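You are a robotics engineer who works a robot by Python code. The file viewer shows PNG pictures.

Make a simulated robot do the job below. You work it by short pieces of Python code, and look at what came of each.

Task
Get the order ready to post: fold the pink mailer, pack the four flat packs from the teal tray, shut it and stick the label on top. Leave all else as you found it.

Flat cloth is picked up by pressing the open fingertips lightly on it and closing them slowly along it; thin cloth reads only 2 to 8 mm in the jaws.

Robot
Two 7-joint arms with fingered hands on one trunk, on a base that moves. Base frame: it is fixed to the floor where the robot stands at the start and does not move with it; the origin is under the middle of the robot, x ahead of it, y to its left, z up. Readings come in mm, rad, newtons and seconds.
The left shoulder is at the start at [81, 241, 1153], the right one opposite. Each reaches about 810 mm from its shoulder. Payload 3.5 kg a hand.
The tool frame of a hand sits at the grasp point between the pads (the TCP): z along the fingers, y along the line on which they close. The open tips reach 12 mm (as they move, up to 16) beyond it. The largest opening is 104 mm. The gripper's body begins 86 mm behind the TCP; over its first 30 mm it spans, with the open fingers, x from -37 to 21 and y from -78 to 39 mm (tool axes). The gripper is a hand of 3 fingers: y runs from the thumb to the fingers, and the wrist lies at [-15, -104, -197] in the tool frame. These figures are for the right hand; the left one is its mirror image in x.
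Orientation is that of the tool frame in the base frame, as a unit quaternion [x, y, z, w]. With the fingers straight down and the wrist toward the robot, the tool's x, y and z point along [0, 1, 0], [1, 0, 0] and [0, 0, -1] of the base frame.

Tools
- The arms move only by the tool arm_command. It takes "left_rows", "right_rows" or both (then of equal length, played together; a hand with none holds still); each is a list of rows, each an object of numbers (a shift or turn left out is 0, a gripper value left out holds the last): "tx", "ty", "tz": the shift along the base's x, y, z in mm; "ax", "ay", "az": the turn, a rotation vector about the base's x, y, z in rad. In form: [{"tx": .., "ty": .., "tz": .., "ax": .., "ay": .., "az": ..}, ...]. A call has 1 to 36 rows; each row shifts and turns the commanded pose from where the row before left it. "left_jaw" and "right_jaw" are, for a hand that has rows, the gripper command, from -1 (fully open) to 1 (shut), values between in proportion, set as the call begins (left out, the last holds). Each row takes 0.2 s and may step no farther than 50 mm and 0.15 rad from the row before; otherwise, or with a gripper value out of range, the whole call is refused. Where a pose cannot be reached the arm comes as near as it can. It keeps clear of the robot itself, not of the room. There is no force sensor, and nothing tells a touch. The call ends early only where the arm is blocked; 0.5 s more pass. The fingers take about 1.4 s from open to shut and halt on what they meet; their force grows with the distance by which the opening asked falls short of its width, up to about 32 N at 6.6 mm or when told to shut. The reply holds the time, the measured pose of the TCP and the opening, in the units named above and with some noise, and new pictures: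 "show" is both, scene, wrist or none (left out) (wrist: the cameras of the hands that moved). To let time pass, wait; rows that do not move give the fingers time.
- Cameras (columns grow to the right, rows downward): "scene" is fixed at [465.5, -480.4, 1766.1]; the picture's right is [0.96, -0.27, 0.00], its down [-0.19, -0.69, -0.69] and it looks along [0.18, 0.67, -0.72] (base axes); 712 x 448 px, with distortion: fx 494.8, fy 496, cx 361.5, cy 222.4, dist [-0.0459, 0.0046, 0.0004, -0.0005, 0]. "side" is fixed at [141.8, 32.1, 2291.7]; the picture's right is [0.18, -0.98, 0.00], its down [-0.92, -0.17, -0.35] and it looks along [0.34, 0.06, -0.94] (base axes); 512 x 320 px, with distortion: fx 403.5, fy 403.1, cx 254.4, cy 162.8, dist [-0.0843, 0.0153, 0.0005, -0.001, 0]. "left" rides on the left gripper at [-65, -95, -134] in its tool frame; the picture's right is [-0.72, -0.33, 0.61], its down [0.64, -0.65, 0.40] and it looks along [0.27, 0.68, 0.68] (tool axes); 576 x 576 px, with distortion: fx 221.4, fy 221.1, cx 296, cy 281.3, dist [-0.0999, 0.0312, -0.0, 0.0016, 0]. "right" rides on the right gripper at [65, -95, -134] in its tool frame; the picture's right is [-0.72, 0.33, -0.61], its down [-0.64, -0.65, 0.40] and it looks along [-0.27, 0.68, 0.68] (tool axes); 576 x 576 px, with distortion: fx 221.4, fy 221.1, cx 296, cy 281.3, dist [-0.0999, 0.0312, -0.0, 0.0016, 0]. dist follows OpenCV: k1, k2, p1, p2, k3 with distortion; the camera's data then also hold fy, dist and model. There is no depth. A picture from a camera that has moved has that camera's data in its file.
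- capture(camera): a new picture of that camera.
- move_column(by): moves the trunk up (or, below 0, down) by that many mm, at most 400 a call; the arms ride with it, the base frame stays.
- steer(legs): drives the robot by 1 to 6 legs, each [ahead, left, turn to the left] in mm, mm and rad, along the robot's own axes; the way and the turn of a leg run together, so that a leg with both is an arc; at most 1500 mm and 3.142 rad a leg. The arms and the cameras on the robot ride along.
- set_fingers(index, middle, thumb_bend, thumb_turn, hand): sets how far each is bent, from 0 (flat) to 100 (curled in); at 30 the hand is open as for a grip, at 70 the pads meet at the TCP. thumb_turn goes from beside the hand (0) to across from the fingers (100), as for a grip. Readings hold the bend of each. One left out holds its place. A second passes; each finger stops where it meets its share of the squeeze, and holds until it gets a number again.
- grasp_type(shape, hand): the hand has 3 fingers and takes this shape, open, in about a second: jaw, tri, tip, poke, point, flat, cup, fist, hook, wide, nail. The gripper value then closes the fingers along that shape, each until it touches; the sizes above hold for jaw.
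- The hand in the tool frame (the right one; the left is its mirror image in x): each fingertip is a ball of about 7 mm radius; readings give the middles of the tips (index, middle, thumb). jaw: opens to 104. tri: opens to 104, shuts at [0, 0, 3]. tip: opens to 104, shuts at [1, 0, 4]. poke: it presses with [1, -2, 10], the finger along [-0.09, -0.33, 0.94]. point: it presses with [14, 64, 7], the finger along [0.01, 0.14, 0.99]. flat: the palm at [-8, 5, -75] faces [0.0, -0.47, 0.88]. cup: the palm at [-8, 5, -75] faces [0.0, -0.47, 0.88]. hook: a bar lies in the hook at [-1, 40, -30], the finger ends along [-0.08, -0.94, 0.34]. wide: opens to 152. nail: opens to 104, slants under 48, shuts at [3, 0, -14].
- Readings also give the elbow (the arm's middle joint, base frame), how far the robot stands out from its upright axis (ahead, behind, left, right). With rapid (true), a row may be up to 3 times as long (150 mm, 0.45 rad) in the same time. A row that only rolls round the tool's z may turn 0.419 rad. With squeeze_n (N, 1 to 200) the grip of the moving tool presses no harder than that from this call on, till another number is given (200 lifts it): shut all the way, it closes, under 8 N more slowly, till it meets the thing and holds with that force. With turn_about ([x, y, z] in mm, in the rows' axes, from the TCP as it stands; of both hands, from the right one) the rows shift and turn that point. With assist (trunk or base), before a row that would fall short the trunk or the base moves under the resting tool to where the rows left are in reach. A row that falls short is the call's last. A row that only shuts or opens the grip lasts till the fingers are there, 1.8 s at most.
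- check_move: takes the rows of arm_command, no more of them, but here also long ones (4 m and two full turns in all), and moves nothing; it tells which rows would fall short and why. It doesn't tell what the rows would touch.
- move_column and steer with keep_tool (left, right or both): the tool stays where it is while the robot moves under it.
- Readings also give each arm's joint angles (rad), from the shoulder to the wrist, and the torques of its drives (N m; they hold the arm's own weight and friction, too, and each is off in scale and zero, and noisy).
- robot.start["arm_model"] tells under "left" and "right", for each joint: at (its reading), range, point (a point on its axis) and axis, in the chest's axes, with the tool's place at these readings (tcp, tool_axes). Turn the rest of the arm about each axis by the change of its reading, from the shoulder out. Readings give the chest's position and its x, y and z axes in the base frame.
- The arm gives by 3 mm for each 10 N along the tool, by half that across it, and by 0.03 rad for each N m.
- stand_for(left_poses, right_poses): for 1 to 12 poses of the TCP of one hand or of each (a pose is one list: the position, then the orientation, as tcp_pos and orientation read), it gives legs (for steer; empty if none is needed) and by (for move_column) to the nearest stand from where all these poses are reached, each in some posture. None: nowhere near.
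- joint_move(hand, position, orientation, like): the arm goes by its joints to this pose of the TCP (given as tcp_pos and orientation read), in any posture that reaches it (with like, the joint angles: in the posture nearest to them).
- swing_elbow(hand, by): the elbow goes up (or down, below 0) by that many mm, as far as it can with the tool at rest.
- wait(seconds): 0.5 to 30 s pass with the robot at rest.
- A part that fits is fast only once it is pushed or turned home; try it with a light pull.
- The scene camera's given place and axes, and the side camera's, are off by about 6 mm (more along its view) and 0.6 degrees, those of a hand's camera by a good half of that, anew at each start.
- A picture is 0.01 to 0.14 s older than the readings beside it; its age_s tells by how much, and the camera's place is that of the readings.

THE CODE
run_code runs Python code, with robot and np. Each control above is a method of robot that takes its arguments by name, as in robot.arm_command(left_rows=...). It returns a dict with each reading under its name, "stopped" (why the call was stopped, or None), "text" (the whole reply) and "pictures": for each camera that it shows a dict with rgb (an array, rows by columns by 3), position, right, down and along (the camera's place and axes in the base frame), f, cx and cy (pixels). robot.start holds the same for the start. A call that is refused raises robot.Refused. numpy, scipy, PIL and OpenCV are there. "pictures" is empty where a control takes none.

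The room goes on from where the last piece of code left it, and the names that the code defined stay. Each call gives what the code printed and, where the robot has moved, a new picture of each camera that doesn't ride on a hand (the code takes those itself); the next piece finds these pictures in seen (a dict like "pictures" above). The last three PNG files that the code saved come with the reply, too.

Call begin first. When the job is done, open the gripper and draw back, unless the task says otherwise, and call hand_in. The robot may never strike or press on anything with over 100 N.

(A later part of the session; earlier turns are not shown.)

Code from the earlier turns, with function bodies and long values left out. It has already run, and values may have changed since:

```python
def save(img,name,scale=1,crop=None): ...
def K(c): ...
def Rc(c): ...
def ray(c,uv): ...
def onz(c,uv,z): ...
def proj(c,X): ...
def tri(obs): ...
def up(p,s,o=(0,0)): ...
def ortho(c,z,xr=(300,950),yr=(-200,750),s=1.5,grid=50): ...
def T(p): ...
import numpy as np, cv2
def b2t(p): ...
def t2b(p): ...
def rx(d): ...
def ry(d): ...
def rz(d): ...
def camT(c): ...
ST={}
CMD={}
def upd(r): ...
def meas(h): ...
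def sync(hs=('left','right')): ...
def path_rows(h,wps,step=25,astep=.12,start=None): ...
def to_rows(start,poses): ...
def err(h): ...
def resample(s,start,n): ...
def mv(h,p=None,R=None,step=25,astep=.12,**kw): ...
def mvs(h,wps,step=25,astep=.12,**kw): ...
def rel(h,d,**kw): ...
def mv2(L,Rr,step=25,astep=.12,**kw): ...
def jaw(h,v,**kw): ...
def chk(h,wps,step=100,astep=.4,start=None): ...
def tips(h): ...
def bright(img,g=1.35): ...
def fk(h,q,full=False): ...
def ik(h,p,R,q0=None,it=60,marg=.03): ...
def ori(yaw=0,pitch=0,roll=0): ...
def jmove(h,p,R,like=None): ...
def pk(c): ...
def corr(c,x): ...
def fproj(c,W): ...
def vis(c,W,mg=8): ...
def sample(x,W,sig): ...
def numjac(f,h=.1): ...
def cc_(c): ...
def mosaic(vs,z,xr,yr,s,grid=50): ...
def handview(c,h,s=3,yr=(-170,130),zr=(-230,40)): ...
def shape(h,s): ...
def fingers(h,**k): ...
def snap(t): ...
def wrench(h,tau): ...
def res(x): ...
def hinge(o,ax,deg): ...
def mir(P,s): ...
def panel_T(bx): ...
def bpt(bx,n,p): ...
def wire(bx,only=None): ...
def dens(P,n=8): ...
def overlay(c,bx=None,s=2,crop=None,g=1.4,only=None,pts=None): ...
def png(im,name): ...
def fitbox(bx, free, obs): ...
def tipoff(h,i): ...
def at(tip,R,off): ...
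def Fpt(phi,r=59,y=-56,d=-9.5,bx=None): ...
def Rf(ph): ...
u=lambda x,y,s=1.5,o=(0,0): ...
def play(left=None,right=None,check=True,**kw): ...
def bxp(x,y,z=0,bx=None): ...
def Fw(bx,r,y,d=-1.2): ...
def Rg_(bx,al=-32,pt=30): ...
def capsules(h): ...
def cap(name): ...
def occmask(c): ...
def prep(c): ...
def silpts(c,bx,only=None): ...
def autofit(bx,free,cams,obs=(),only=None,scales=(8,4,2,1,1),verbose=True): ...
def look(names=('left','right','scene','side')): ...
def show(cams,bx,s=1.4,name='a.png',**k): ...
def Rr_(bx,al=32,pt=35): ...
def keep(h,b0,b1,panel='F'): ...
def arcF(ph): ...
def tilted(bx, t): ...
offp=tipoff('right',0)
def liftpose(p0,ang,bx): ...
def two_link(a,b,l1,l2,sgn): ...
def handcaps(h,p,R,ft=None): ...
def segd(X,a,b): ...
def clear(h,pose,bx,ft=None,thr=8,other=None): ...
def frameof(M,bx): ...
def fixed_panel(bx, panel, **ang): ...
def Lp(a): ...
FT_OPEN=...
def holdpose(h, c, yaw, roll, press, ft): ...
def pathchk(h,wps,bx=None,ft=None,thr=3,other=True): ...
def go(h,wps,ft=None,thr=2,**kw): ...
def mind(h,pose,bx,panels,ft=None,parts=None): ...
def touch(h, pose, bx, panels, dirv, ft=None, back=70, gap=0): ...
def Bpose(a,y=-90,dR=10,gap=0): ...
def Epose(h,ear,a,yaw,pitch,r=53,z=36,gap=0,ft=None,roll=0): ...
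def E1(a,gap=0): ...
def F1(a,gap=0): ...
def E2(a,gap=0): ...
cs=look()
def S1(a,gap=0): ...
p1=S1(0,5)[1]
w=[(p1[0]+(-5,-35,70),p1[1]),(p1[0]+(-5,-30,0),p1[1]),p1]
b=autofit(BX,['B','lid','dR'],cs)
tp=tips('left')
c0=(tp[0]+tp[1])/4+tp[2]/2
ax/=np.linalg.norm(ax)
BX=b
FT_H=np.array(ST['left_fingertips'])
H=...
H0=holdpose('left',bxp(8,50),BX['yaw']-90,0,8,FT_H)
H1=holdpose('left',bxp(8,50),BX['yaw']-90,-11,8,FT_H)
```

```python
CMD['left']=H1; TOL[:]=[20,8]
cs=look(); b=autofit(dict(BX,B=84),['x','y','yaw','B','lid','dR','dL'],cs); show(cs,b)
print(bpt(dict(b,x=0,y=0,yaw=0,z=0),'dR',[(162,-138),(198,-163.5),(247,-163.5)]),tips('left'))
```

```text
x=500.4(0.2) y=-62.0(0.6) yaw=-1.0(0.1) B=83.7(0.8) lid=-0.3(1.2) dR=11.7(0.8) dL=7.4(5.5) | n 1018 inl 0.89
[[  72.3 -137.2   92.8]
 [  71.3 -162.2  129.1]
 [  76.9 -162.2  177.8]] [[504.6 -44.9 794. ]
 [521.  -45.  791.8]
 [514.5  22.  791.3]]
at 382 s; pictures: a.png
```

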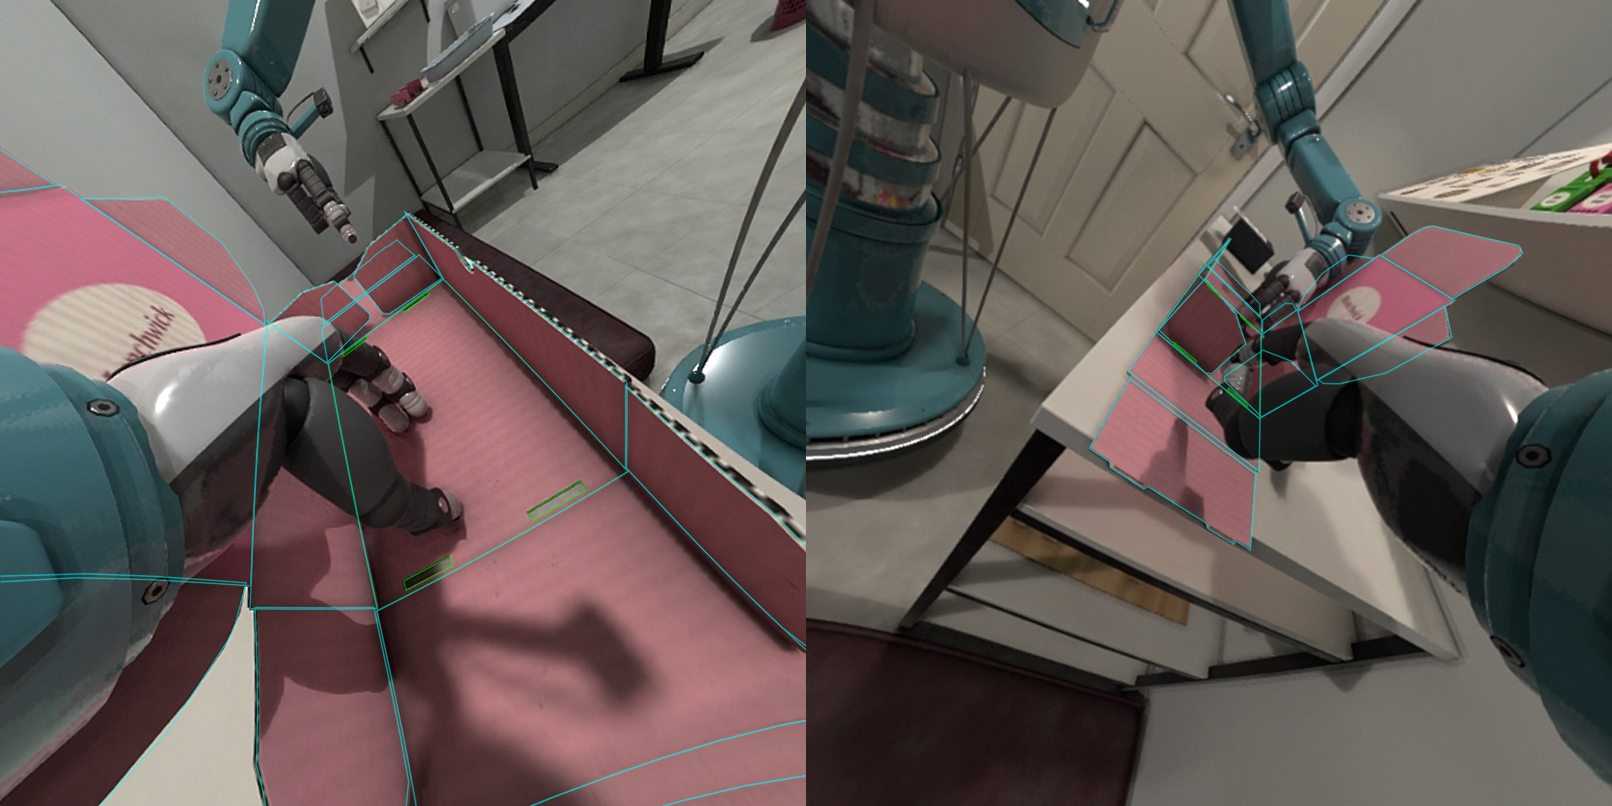

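```python
BX=dict(b,dL=0)
def S1(a,gap=0):
    b=dict(BX,oR=a,sR=np.interp(a,[0,15],[0,2]))
    po=at(bpt(b,'iR',(-3,-np.interp(a,[0,25,70],[254,247,243]),-9)),ori(np.interp(a,[0,70],[60,86]),np.interp(a,[0,45,90],[36,35,15])),offp)
    po,s=touch('right',po,b,['iR'],panel_T(b)['iR'][:3,2],gap=gap,back=30)
    return b,po,s
p1=S1(0,5)[1]; print(p1[0]+p1[1]@offp)
w=[(p1[0]+(-5,-40,90),p1[1]),(p1[0]+(-5,-25,0),p1[1]),p1]
go('right',w,step=15)
mvs('right',[S1(a)[1] for a in (0,5,10,15,20,30,40,50)],step=7)
cs=look(); b=autofit(dict(BX,oR=48),['x','y','yaw','roll','oR','sR'],cs); show(cs,b)
```

```text
[ 493.  -315.9  749.1]
right [ 479.3 -366.5  710.4] err [ 1.   0.3 -2. ] [-0.3  0.   0.1] open 95.9 q [ 0.5   0.83 -0.51  0.82  2.47 -1.24 -2.01]
right [ 496.7 -321.   845.5] err [ 0.9 -0.5 -1.7] [-0.3 -0.  -0.1] open 0.1 q [ 0.72  0.96 -0.57  1.18  2.31 -1.37 -1.64]
x=499.2(0.3) y=-59.4(0.8) yaw=-0.3(0.1) roll=1.0(0.3) oR=41.4(1.8) sR=21.2(3.6) | n 1014 inl 0.79
at 392 s; pictures: scene, side, a.png
```

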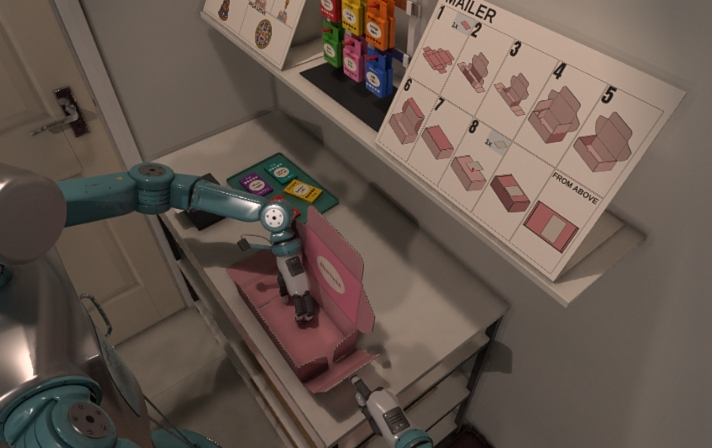

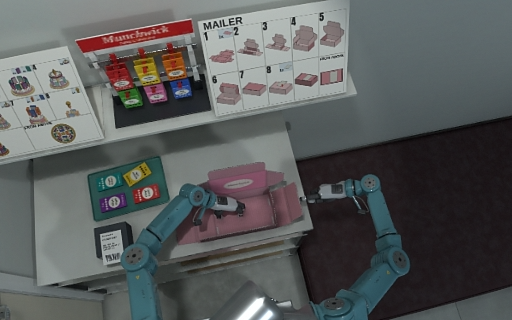

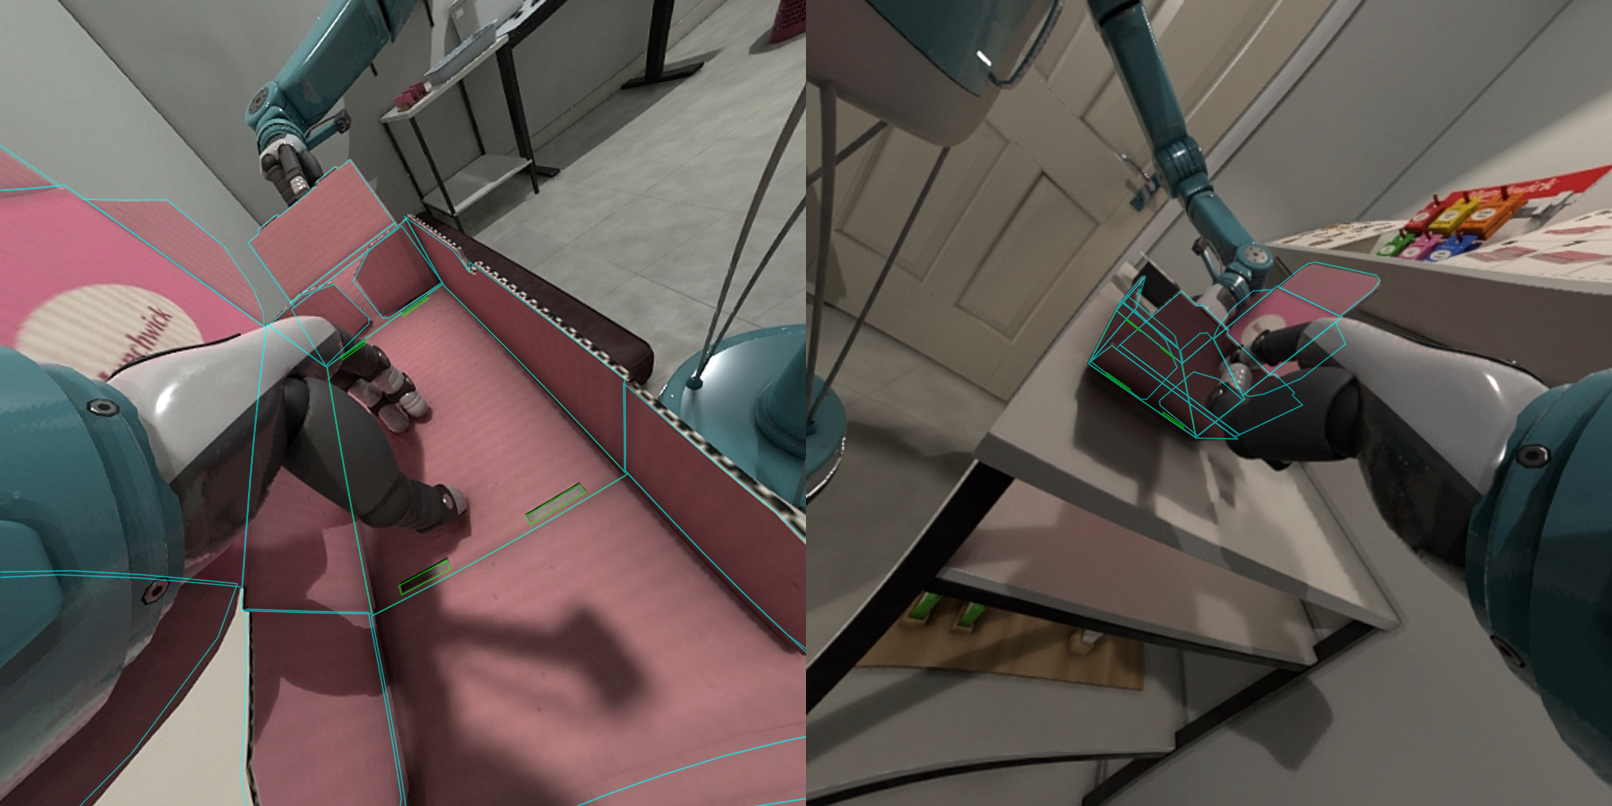

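```python
BX.update(x=499.7,y=-61,yaw=-.5)
def S2(o,t,r=55,gap=0):
    b=dict(BX,oR=o,sR=t/2,iR=t/2)
    a=o+t
    po=at(bpt(b,'iR',(-3,-190-r,-9)),ori(np.interp(a,[55,90],[78,87]),np.interp(a,[60,110,170],[34,15,0])),offp)
    po,s=touch('right',po,b,['iR','sR'],panel_T(b)['iR'][:3,2],gap=gap,back=30)
    return b,po,s
seq=[(50,19),(60,20),(70,20),(80,21),(88,24),(90,35)]
for o,t in seq+[(90,60),(90,90),(90,120)]:
    b,pr,s=S2(o,t); print(o,t,pr[0],round(s),clear('right',pr,b,other=CMD['left'],thr=10),'| L',mind('left',CMD['left'],b,['iR']).round())
mvs('right',[S2(*q)[1] for q in seq],step=6)
cs=look(); b=autofit(dict(BX,oR=88,sR=18,iR=18),['x','y','yaw','oR','sR'],cs); show(cs,b)
```

```text
50 19 [ 499.7 -306.5  861. ] -1 idxT/iR:0 idx2/iR:1 | L 147.0
60 20 [ 502.5 -287.   877.5] 0 idxT/iR:0 idx2/iR:2 | L 137.0
70 20 [ 505.1 -266.2  889.4] 0 idxT/iR:0 idx2/iR:4 | L 126.0
80 21 [ 505.3 -243.5  897.8] 0 idxT/iR:0 idx2/iR:5 | L 115.0
88 24 [ 505.4 -222.9  901.5] 0 idxT/iR:0 idx2/iR:6 | L 104.0
90 35 [ 505.5 -208.2  900.5] 1 idxT/iR:0 idx2/iR:7 | L 90.0
90 60 [ 505.6 -189.   891.4] 1 idxT/iR:0 idx2/iR:9 | L 61.0
90 90 [ 505.7 -176.5  868.9] 2 idxT/iR:0 | L 33.0
90 120 [ 505.7 -179.3  838.9] 2 idxT/iR:0 th1/sR:0 th1/iR:0 thT/iR:4 thT/sR:4 mid1/iR:5 th1/oR:5 mid1/sR:6 | L 26.0
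right [ 505.6 -207.9  901.1] err [0.1 0.3 0.6] [-0.1 -0.1 -0. ] open 95.9 q [ 1.07  0.88 -0.82  1.57  1.87 -1.3  -1.05]
x=500.6(0.4) y=-64.1(0.8) yaw=-0.1(0.2) oR=90.5(1.1) sR=22.3(1.7) | n 845 inl 0.79
at 397 s; pictures: scene, side, a.png
```

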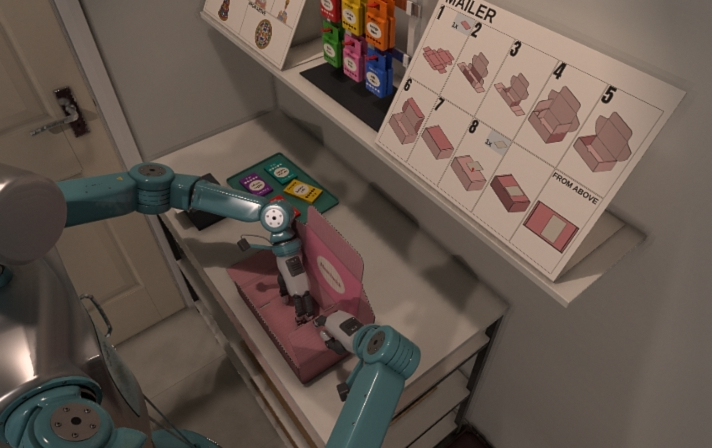

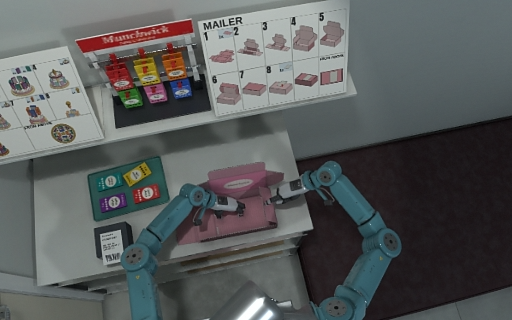

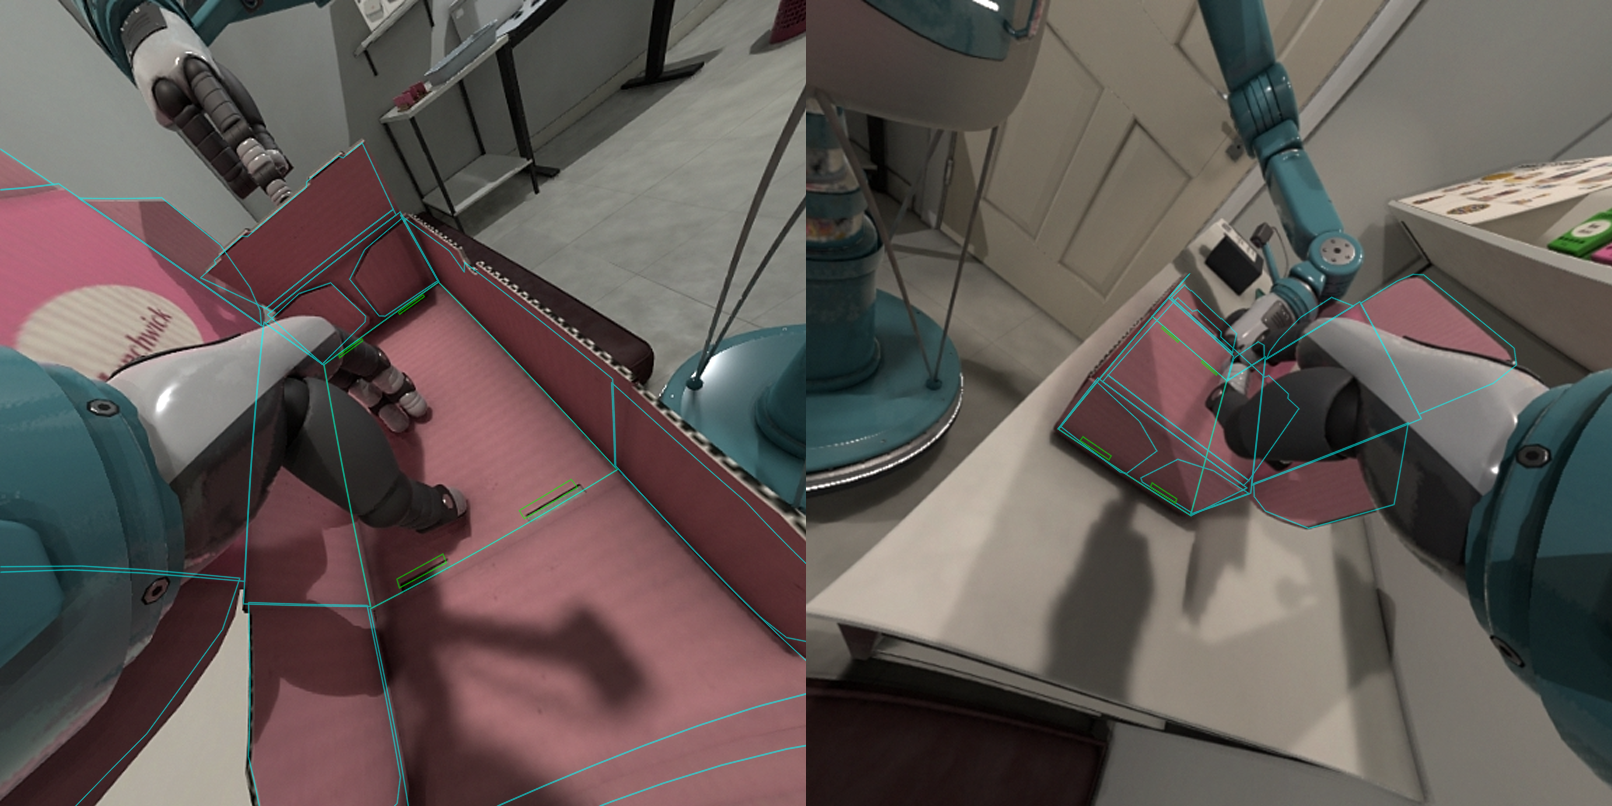

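```python
s_=open('fit.py').read().replace("if dz==0 and (only is None","if (only is None").replace("d[j[:,1],j[:,0]]<3.5","d[j[:,1],j[:,0]]<2.6").replace("for dz in (0,-2.):","for dz in (0,-2.3):")
open('fit.py','w').write(s_); exec(s_)
mvs('left',[H0],astep=.03)
BX.update(x=499.5,y=-60.5,yaw=-.4,B=88)
mvs('right',[S2(90,t)[1] for t in (45,55,65,75,85,95,105,115)],step=6)
cs=look(); b=autofit(dict(BX,oR=90,sR=57,iR=57),['x','y','yaw','B','F','lid'],cs); show(cs,b); print(err('right'))
```

```text
left [512.3 -12.5 795.1] err [ 0.2 -1.   8.4] [0.7 0.2 0.2] open 52.2 q [ 1.4   0.32 -1.57  1.29  1.75 -0.87 -0.8 ]
right [ 504.9 -176.3  844.1] err [-0.7  1.   0.3] [ 0.3 -0.2  0. ] open 0.0 q [ 1.11  0.78 -0.99  1.59  1.63 -1.25 -0.92]
x=500.9(0.4) y=-62.6(0.4) yaw=-0.2(0.1) B=89.4(0.8) F=89.4(0.3) lid=-6.9(1.1) | n 1069 inl 0.86
(array([-0.7,  1. ,  0.3]), array([ 0.3, -0.2,  0. ]))
at 403 s; pictures: scene, side, a.png
```

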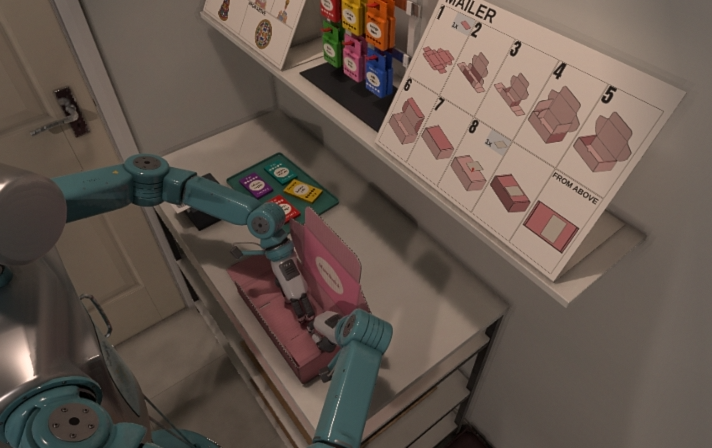

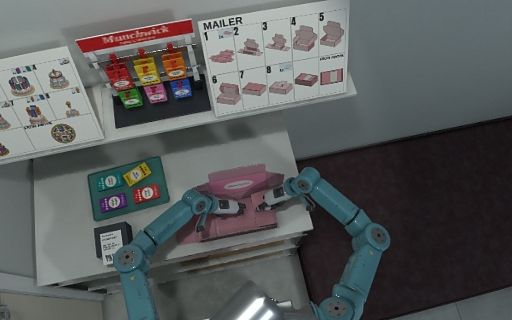

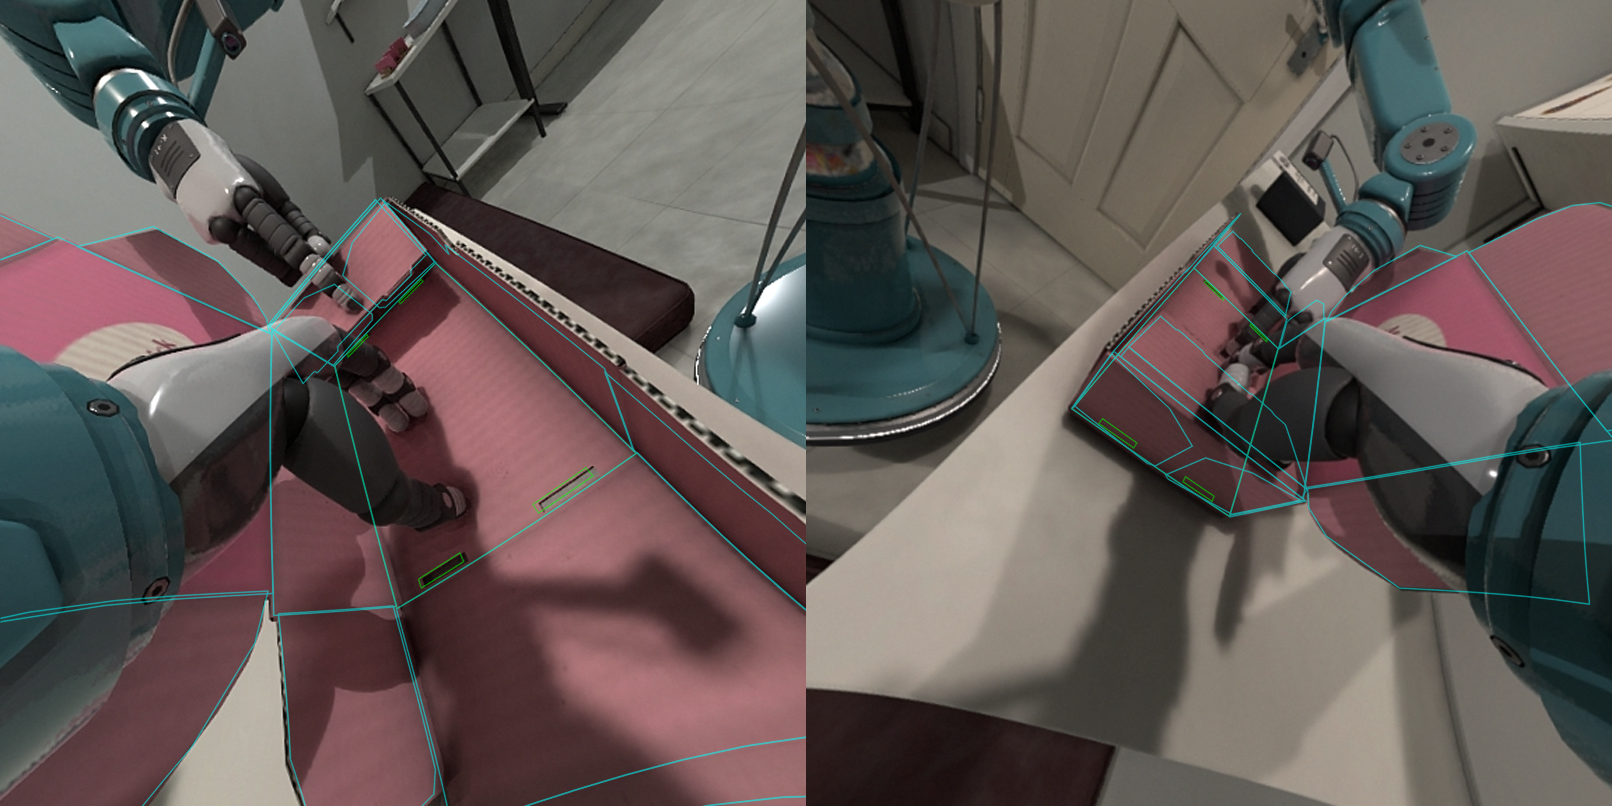

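```python
upd(robot.wait(seconds=3))
mvs('right',[S2(90,t)[1] for t in (100,85,70)],step=8)
mvs('right',[(CMD['right'][0]+(-8,-25,45),None),(CMD['right'][0]+(-15,-70,70),None)],step=10)
shape('right','jaw')
cs=look(); b=autofit(dict(BX,oR=68,sR=35,iR=35,F=87),['x','y','yaw','B','F','lid','oR','sR'],cs); show(cs,b)
```

```text
right [ 506.5 -182.3  885.8] err [0.9 0.5 0.1] [-0.5 -0.2 -0. ] open 96.0 q [ 1.15  0.81 -0.94  1.62  1.7  -1.31 -0.89]
right [ 491.3 -254.   955.3] err [ 0.7 -1.2 -0.4] [-0.5 -0.2 -0. ] open 96.0 q [ 1.21  0.97 -0.82  1.65  1.85 -1.47 -0.93]
x=499.8(0.2) y=-62.2(0.5) yaw=-0.5(0.1) B=85.6(0.8) F=91.2(0.3) lid=-1.4(1.1) oR=67.7(0.9) sR=41.4(0.8) | n 1402 inl 0.90
at 411 s; pictures: scene, side, a.png
```

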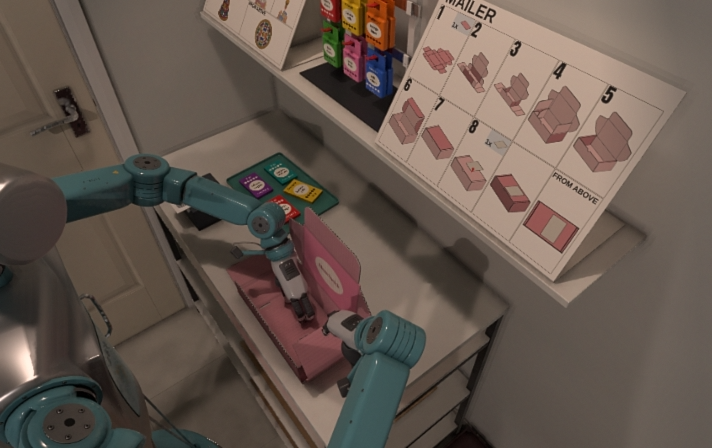

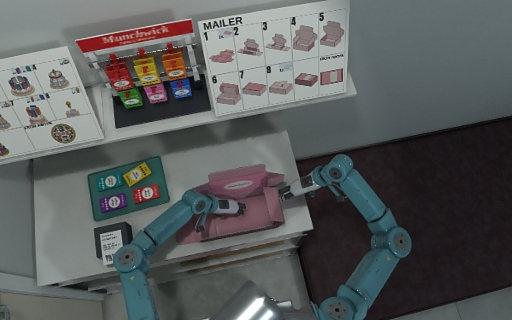

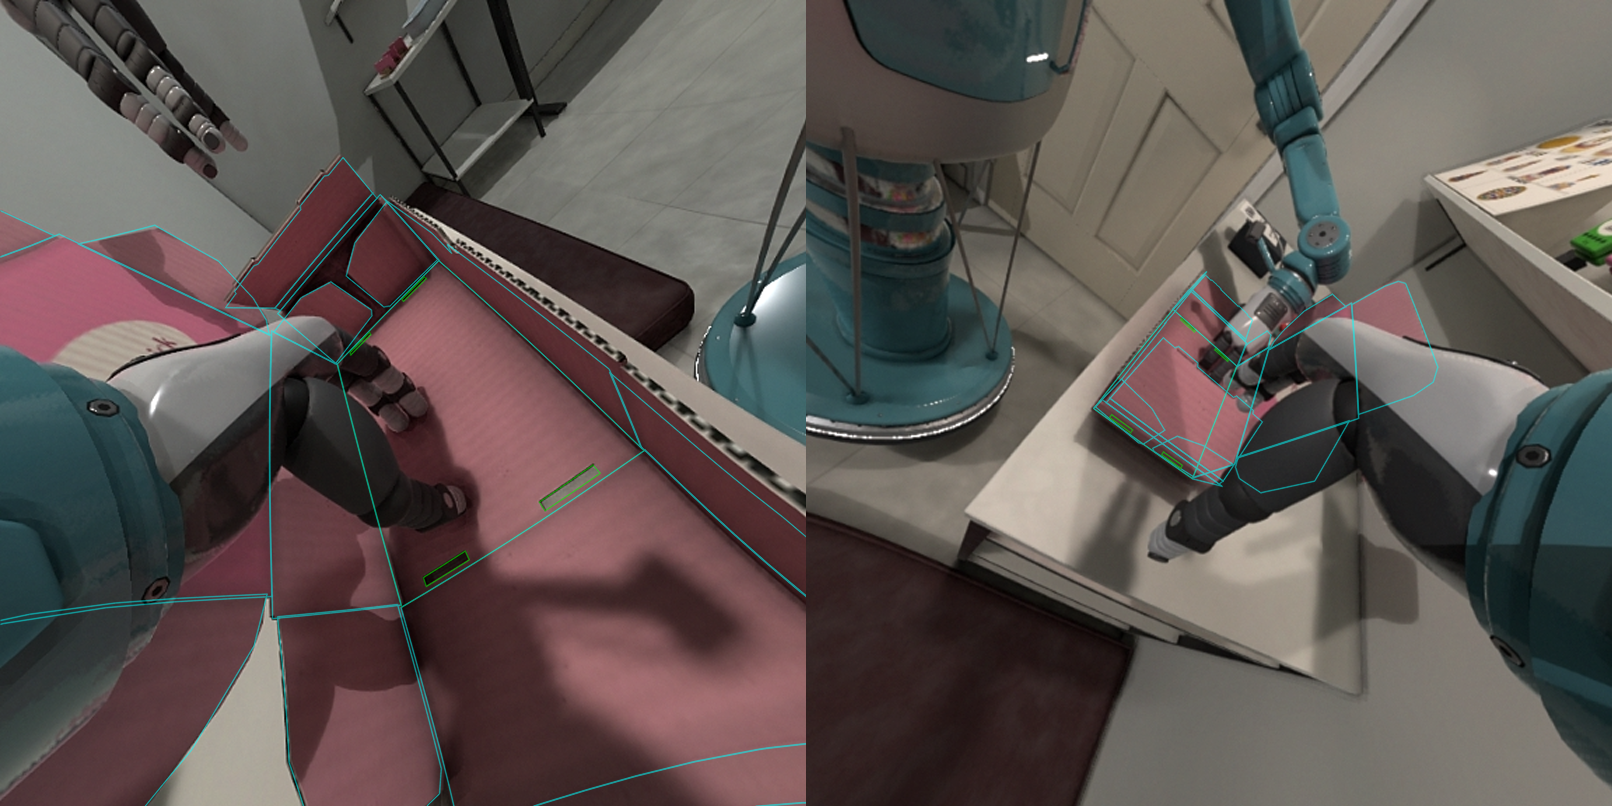

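```python
BX=dict(b,F=88)
def ftD(h,D):
    m=1 if h=='right' else -1
    return np.array([[6*m,D/2,3.7],[-11.4*m,D/2,3.9],[0,-D/2,2.7]])
def jawD(D): return float(np.clip((66-D)/51.5,-1,1))
def grip2(h,Pf,Pt,yaw):
    v=np.array(Pf)-np.array(Pt); D=np.linalg.norm(v); p=np.degrees(np.arcsin(v[2]/D)); R=ori(yaw,p)
    return ((np.array(Pf)+Pt)/2-R@np.array([0,0,3.3]),R),D,p
def roll_pose(side,o,t,r,hh,x0=-4,out=0,lift=0):
    s=1 if side=='L' else -1; h='left' if side=='L' else 'right'
    b=dict(BX); b['o'+side]=o; b['s'+side]=b['i'+side]=t/2
    Pf=bpt(b,'i'+side,(x0,s*(190+r),-8.8-lift)); Pt=bpt(b,'o'+side,(x0,s*(111+hh),-8.8-out))
    return (b,*grip2(h,Pf,Pt,BX['yaw']-90*s))
SEQ=[(68,76,46,62,45,10),(78,88,48,55,38,0),(86,96,50,50,14,0),(90,104,50,48,0,0),(90,120,50,46,0,0),(90,135,48,43,0,0),(90,150,46,38,0,0),(90,165,45,34,0,0),(90,180,44,32,0,0)]
for o,t,r,hh,out,lift in SEQ:
    b,po,D,p=roll_pose('R',o,t,r,hh,out=out,lift=lift); print(o,t,po[0],round(D),round(p),clear('right',po,b,ftD('right',D),other=CMD['left'],thr=6))
r=chk('right',[roll_pose('R',*q[:4],out=q[4],lift=q[5])[1] for q in SEQ])
```

```text
68 76 [ 494.5 -211.9  862.5] 107 47 
78 88 [ 494.7 -187.2  856.9] 104 30 midT/iR:-1 idxT/iR:-0
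86 96 [ 494.9 -163.   852.9] 84 25 idxT/iR:-0 midT/iR:-0
90 104 [ 495.  -151.1  847.3] 69 21 thT/eFR:-2 idxT/iR:-0 midT/iR:-0 thT/oR:0 thT/eBR:5
90 120 [ 495.  -151.8  839.2] 63 12 thT/eFR:-2 idxT/iR:-0 midT/iR:-0 thT/oR:0 thT/eBR:5
90 135 [ 495.  -155.   832.3] 55 5 thT/eFR:-3 idxT/iR:-0 midT/iR:-0 thT/oR:0 thT/eBR:4
90 150 [ 495.  -159.4  825.6] 45 1 thT/eFR:-3 idxT/iR:-0 midT/iR:-0 thT/oR:0 thT/eBR:4 th1/eFR:5
90 165 [ 494.9 -164.4  820.3] 35 -2 thT/eFR:-3 idxT/iR:-0 midT/iR:-0 thT/oR:0 thT/eBR:4 th1/eFR:4
90 180 [ 494.9 -169.7  817.5] 24 -7 thT/eFR:-3 idxT/iR:-0 midT/iR:-0 thT/oR:-0 th1/eFR:3 thT/eBR:4 th1/oR:6 idx2/iR:6
right every row is in reach
right fingertips at the last pose, as now bent (base frame): [[495.0, 80.0, 807.0], [513.0, 82.0, 805.0], [542.0, -24.0, 822.0]]
at 411 s; pictures: scene, side
```

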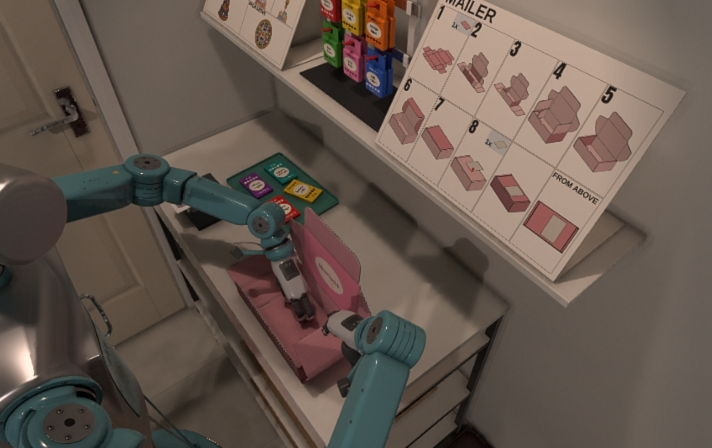

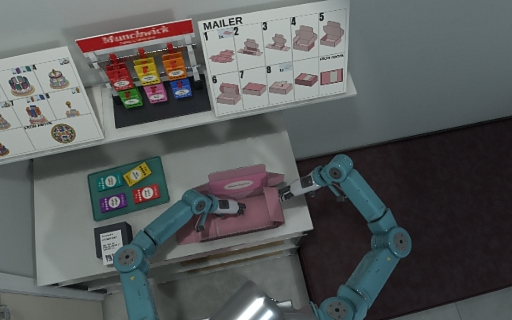

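```python
def rollstep(side,q,**kw):
    h='left' if side=='L' else 'right'
    b,po,D,p=roll_pose(side,*q[:4],out=q[4],lift=q[5])
    mvs(h,[po],step=7,astep=.1,jaw=jawD(D),verbose=False,**kw)
    ft=np.array(ST[h+'_fingertips']); tb=(tips(h)-bxp(0,0))@rz(BX['yaw'])
    print(q[:2],'D',round(D),'got',round((ft[0,1]+ft[1,1])/2-ft[2,1],1),'err',*err(h),'tips',tb[:,1:].round(1).tolist())
b,po,D,p=roll_pose('R',68,76,46,62,out=45,lift=12)
go('right',[(po[0]+(0,-15,30),po[1]),po],step=15,jaw=jawD(D))
for q in SEQ[1:7]: rollstep('R',q)
cs=look(); b=dict(BX,oR=90,sR=75,iR=75); show(cs,b)
```

```text
right [ 495.3 -212.9  863.3] err [ 0.8 -0.4  0.1] [-0.2 -0.1  0. ] open 94.4 q [ 0.77  0.75 -0.6   1.14  2.4  -1.45 -1.69]
(78, 88) D 104 got 105.5 err [-0.4 -0.1  1.1] [-0.5 -0.2  0.2] tips [[-78.3, 97.7], [-76.6, 97.7], [-169.0, 45.2]]
(86, 96) D 84 got 83.6 err [ 1.8 -0.7  1.5] [-0.3 -0.3  0.1] tips [[-61.9, 85.0], [-62.7, 84.8], [-138.5, 50.4]]
(90, 104) D 69 got 49.0 err [ 0.7 -3.4 -1.2] [-0.5  0.1  0.1] tips [[-71.4, 67.8], [-65.2, 70.6], [-114.1, 51.7]]
(90, 120) D 63 got 62.2 err [-0.6 -0.3  0.8] [-0.  -0.1 -0.1] tips [[-61.3, 58.4], [-59.4, 59.6], [-121.3, 46.8]]
(90, 135) D 55 got 50.3 err [1.2 0.3 0.9] [-0.2 -0.2 -0.1] tips [[-65.6, 47.5], [-64.5, 48.8], [-115.3, 45.3]]
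(90, 150) D 45 got 43.6 err [-0.4  0.1 -0.2] [-0.1 -0.3 -0.1] tips [[-74.7, 39.4], [-74.1, 39.3], [-118.0, 38.8]]
at 421 s; pictures: scene, side, a.png
```

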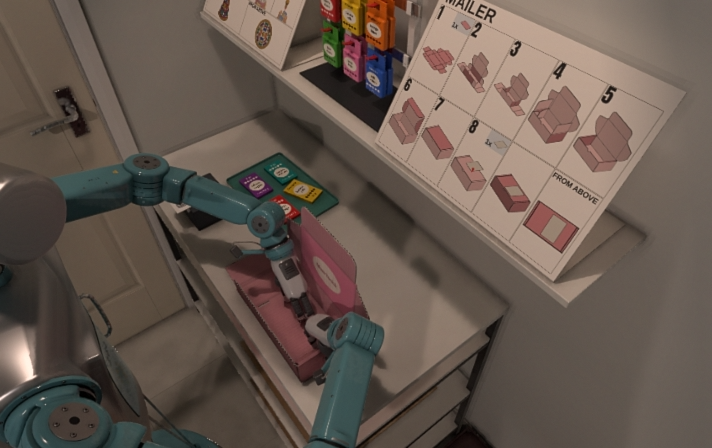

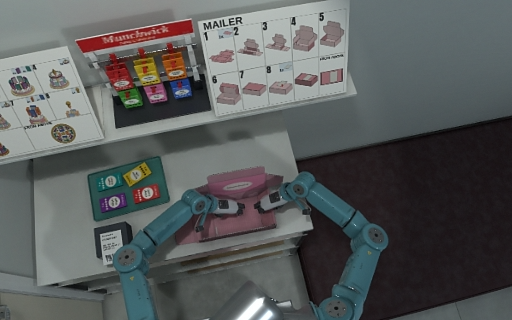

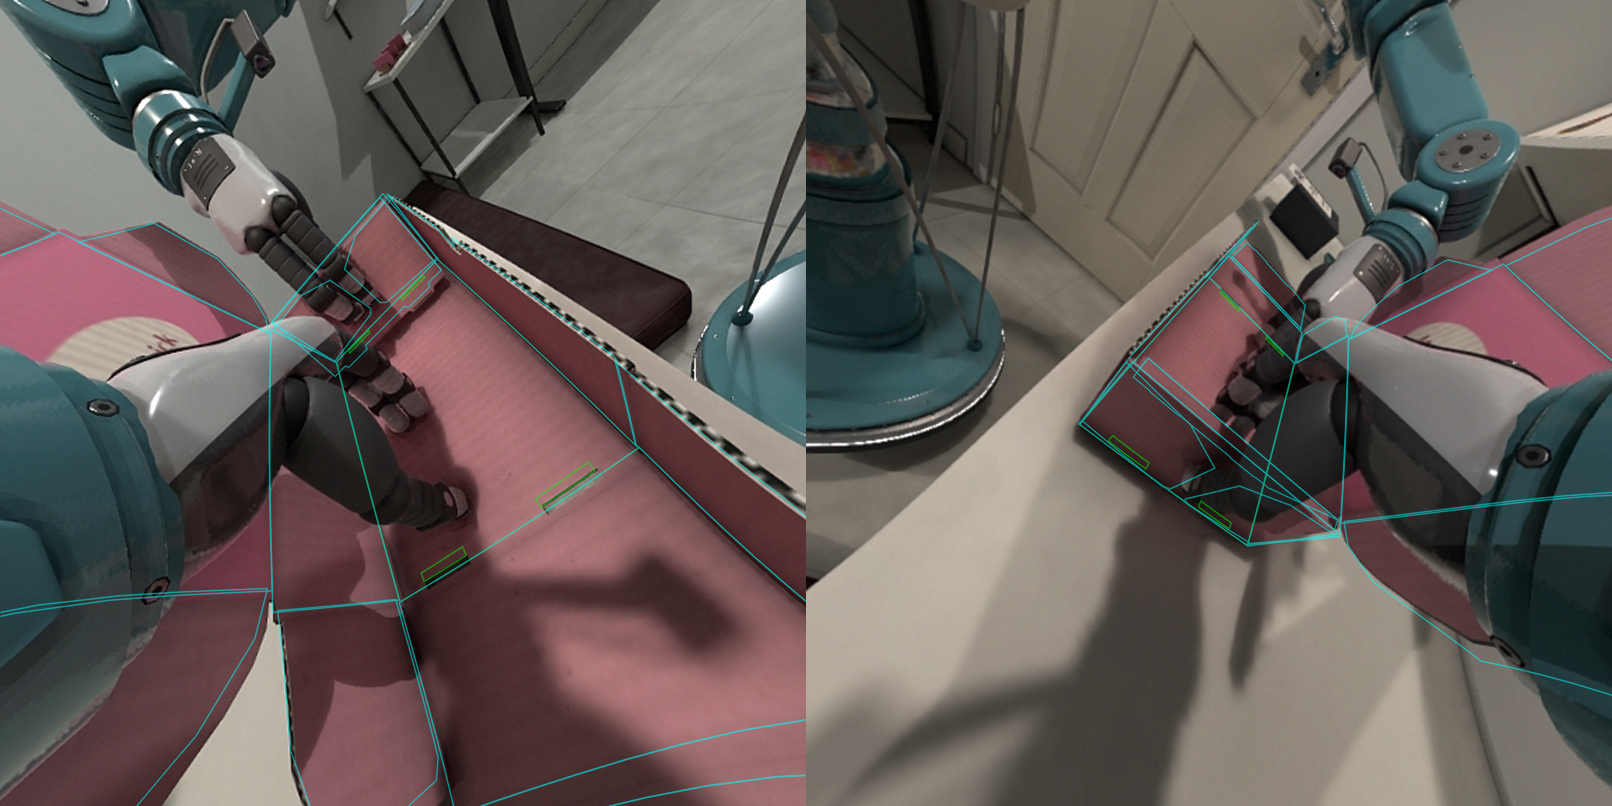

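```python
BX['y']+=2
for q in SEQ[7:]: rollstep('R',q)
jaw('right',1); upd(robot.wait(seconds=1)); print(ST['right_fingertips'],ST['right_opening'],(tips('right')-bxp(0,0))@rz(BX['yaw']),err('right'))
cs=look(); b=dict(BX,oR=90,sR=90,iR=90)
png(np.hstack([overlay(cs[0],None,4,(180,110,380,310),g=1.7),overlay(cs[1],None,4,(180,220,380,420),g=1.9)]),'a.png')
```

```text
(90, 165) D 35 got 32.2 err [-0.   0.9  1. ] [-0.2 -0.1 -0.2] tips [[-84.5, 33.6], [-83.6, 34.0], [-116.1, 37.6]]
(90, 180) D 24 got 30.7 err [1.  3.2 4.4] [ 0.1 -0.2 -0.1] tips [[-89.2, 33.4], [-88.0, 32.4], [-118.8, 38.5]]
right [ 495.8 -164.4  821.7] err [1.  3.3 4.2] [ 0.2 -0.2 -0.1] open 19.7 q [ 1.16  0.73 -1.11  1.6   1.53 -1.26 -0.84]
[[7.8, 9.6, 2.0], [-10.6, 10.4, 1.5], [0.7, -8.5, 0.0]] 14.1 [[ -10.  -100.2   32.6]
 [   8.4  -99.5   33.1]
 [  -3.  -117.9   37. ]] (array([ 1.7, -1.9,  2.1]), array([-0.4, -0.1, -0.4]))
at 425 s; pictures: scene, side, a.png
```

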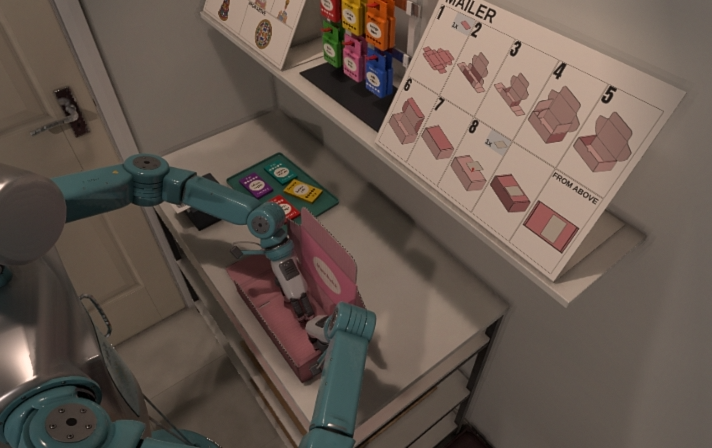

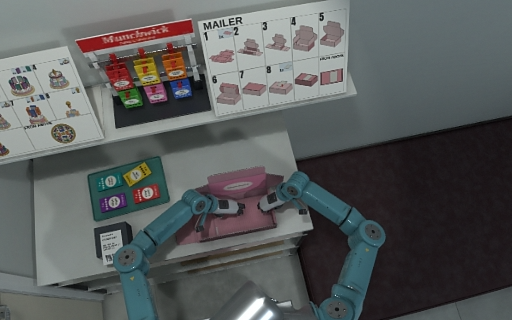

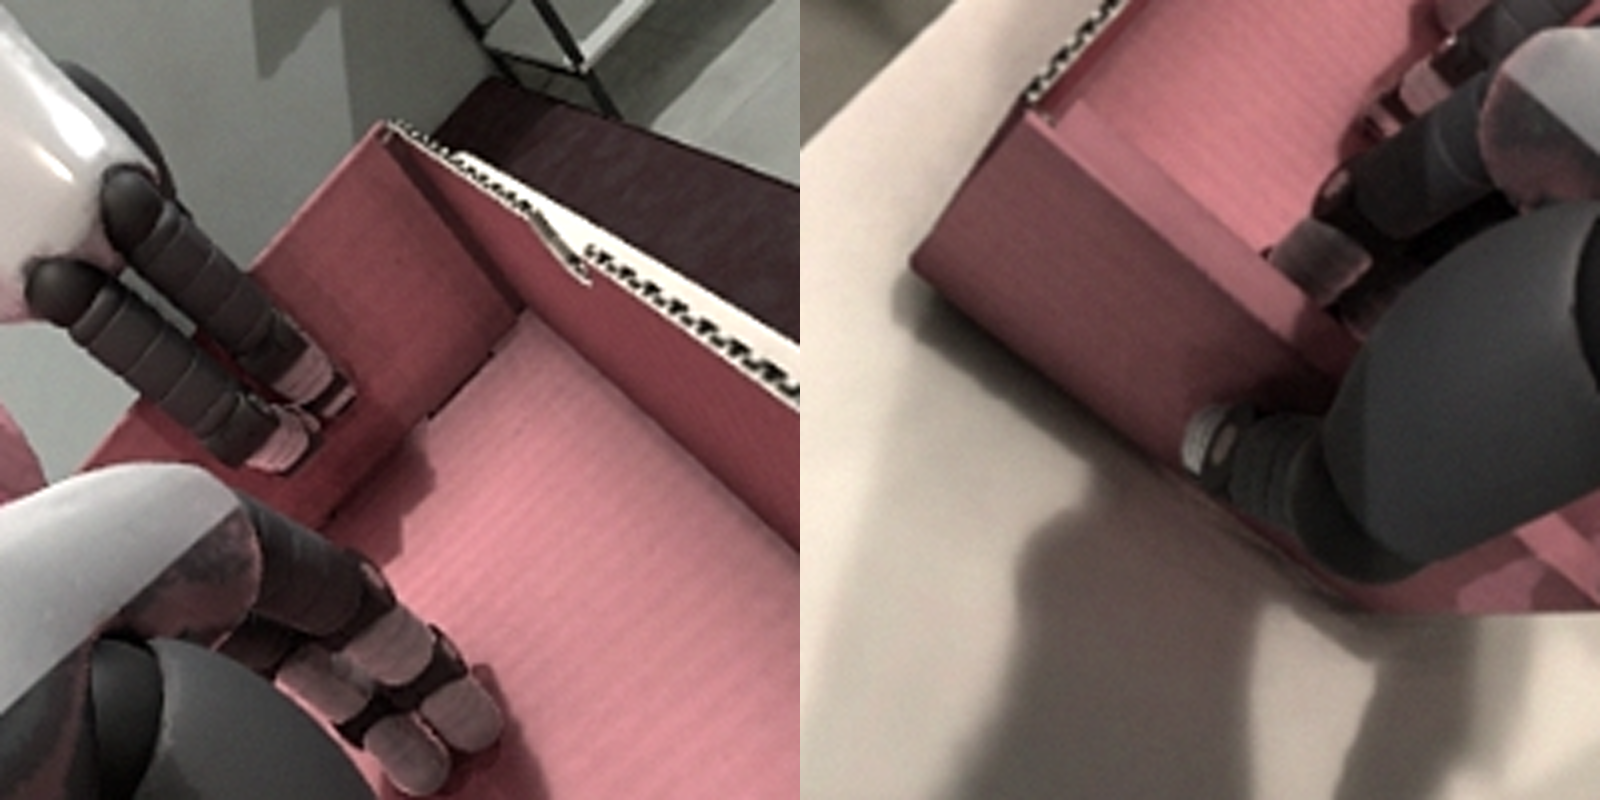

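```python
rel('right',(0,0,2),verbose=False)
jaw('right',.2); upd(robot.wait(seconds=1))
rel('right',(0,0,75),step=12)
cs=look(); b=autofit(dict(BX,oR=90,sR=90,iR=90),['x','y','yaw','B','lid','oR'],cs); show(cs,b)
png(np.hstack([overlay(cs[0],None,4,(180,110,380,310),g=1.7),overlay(cs[1],None,4,(180,220,380,420),g=1.9)]),'b.png')
```

```text
right [ 495.3 -167.3  819.3] err [ 0.4  0.4 -0.2] [-0.4 -0.1 -0.2] open 41.6 q [ 1.16  0.73 -1.12  1.6   1.52 -1.26 -0.84]
right [ 495.5 -167.6  894.6] err [0.6 0.1 0.1] [-0.4 -0.1 -0.2] open 41.0 q [ 1.27  0.75 -1.06  1.68  1.59 -1.4  -0.74]
x=502.0(0.2) y=-59.0(0.3) yaw=-0.3(0.1) B=93.4(0.6) lid=-9.6(0.8) oR=99.2(1.0) | n 1045 inl 0.88
at 430 s; pictures: scene, side, a.png, b.png
```

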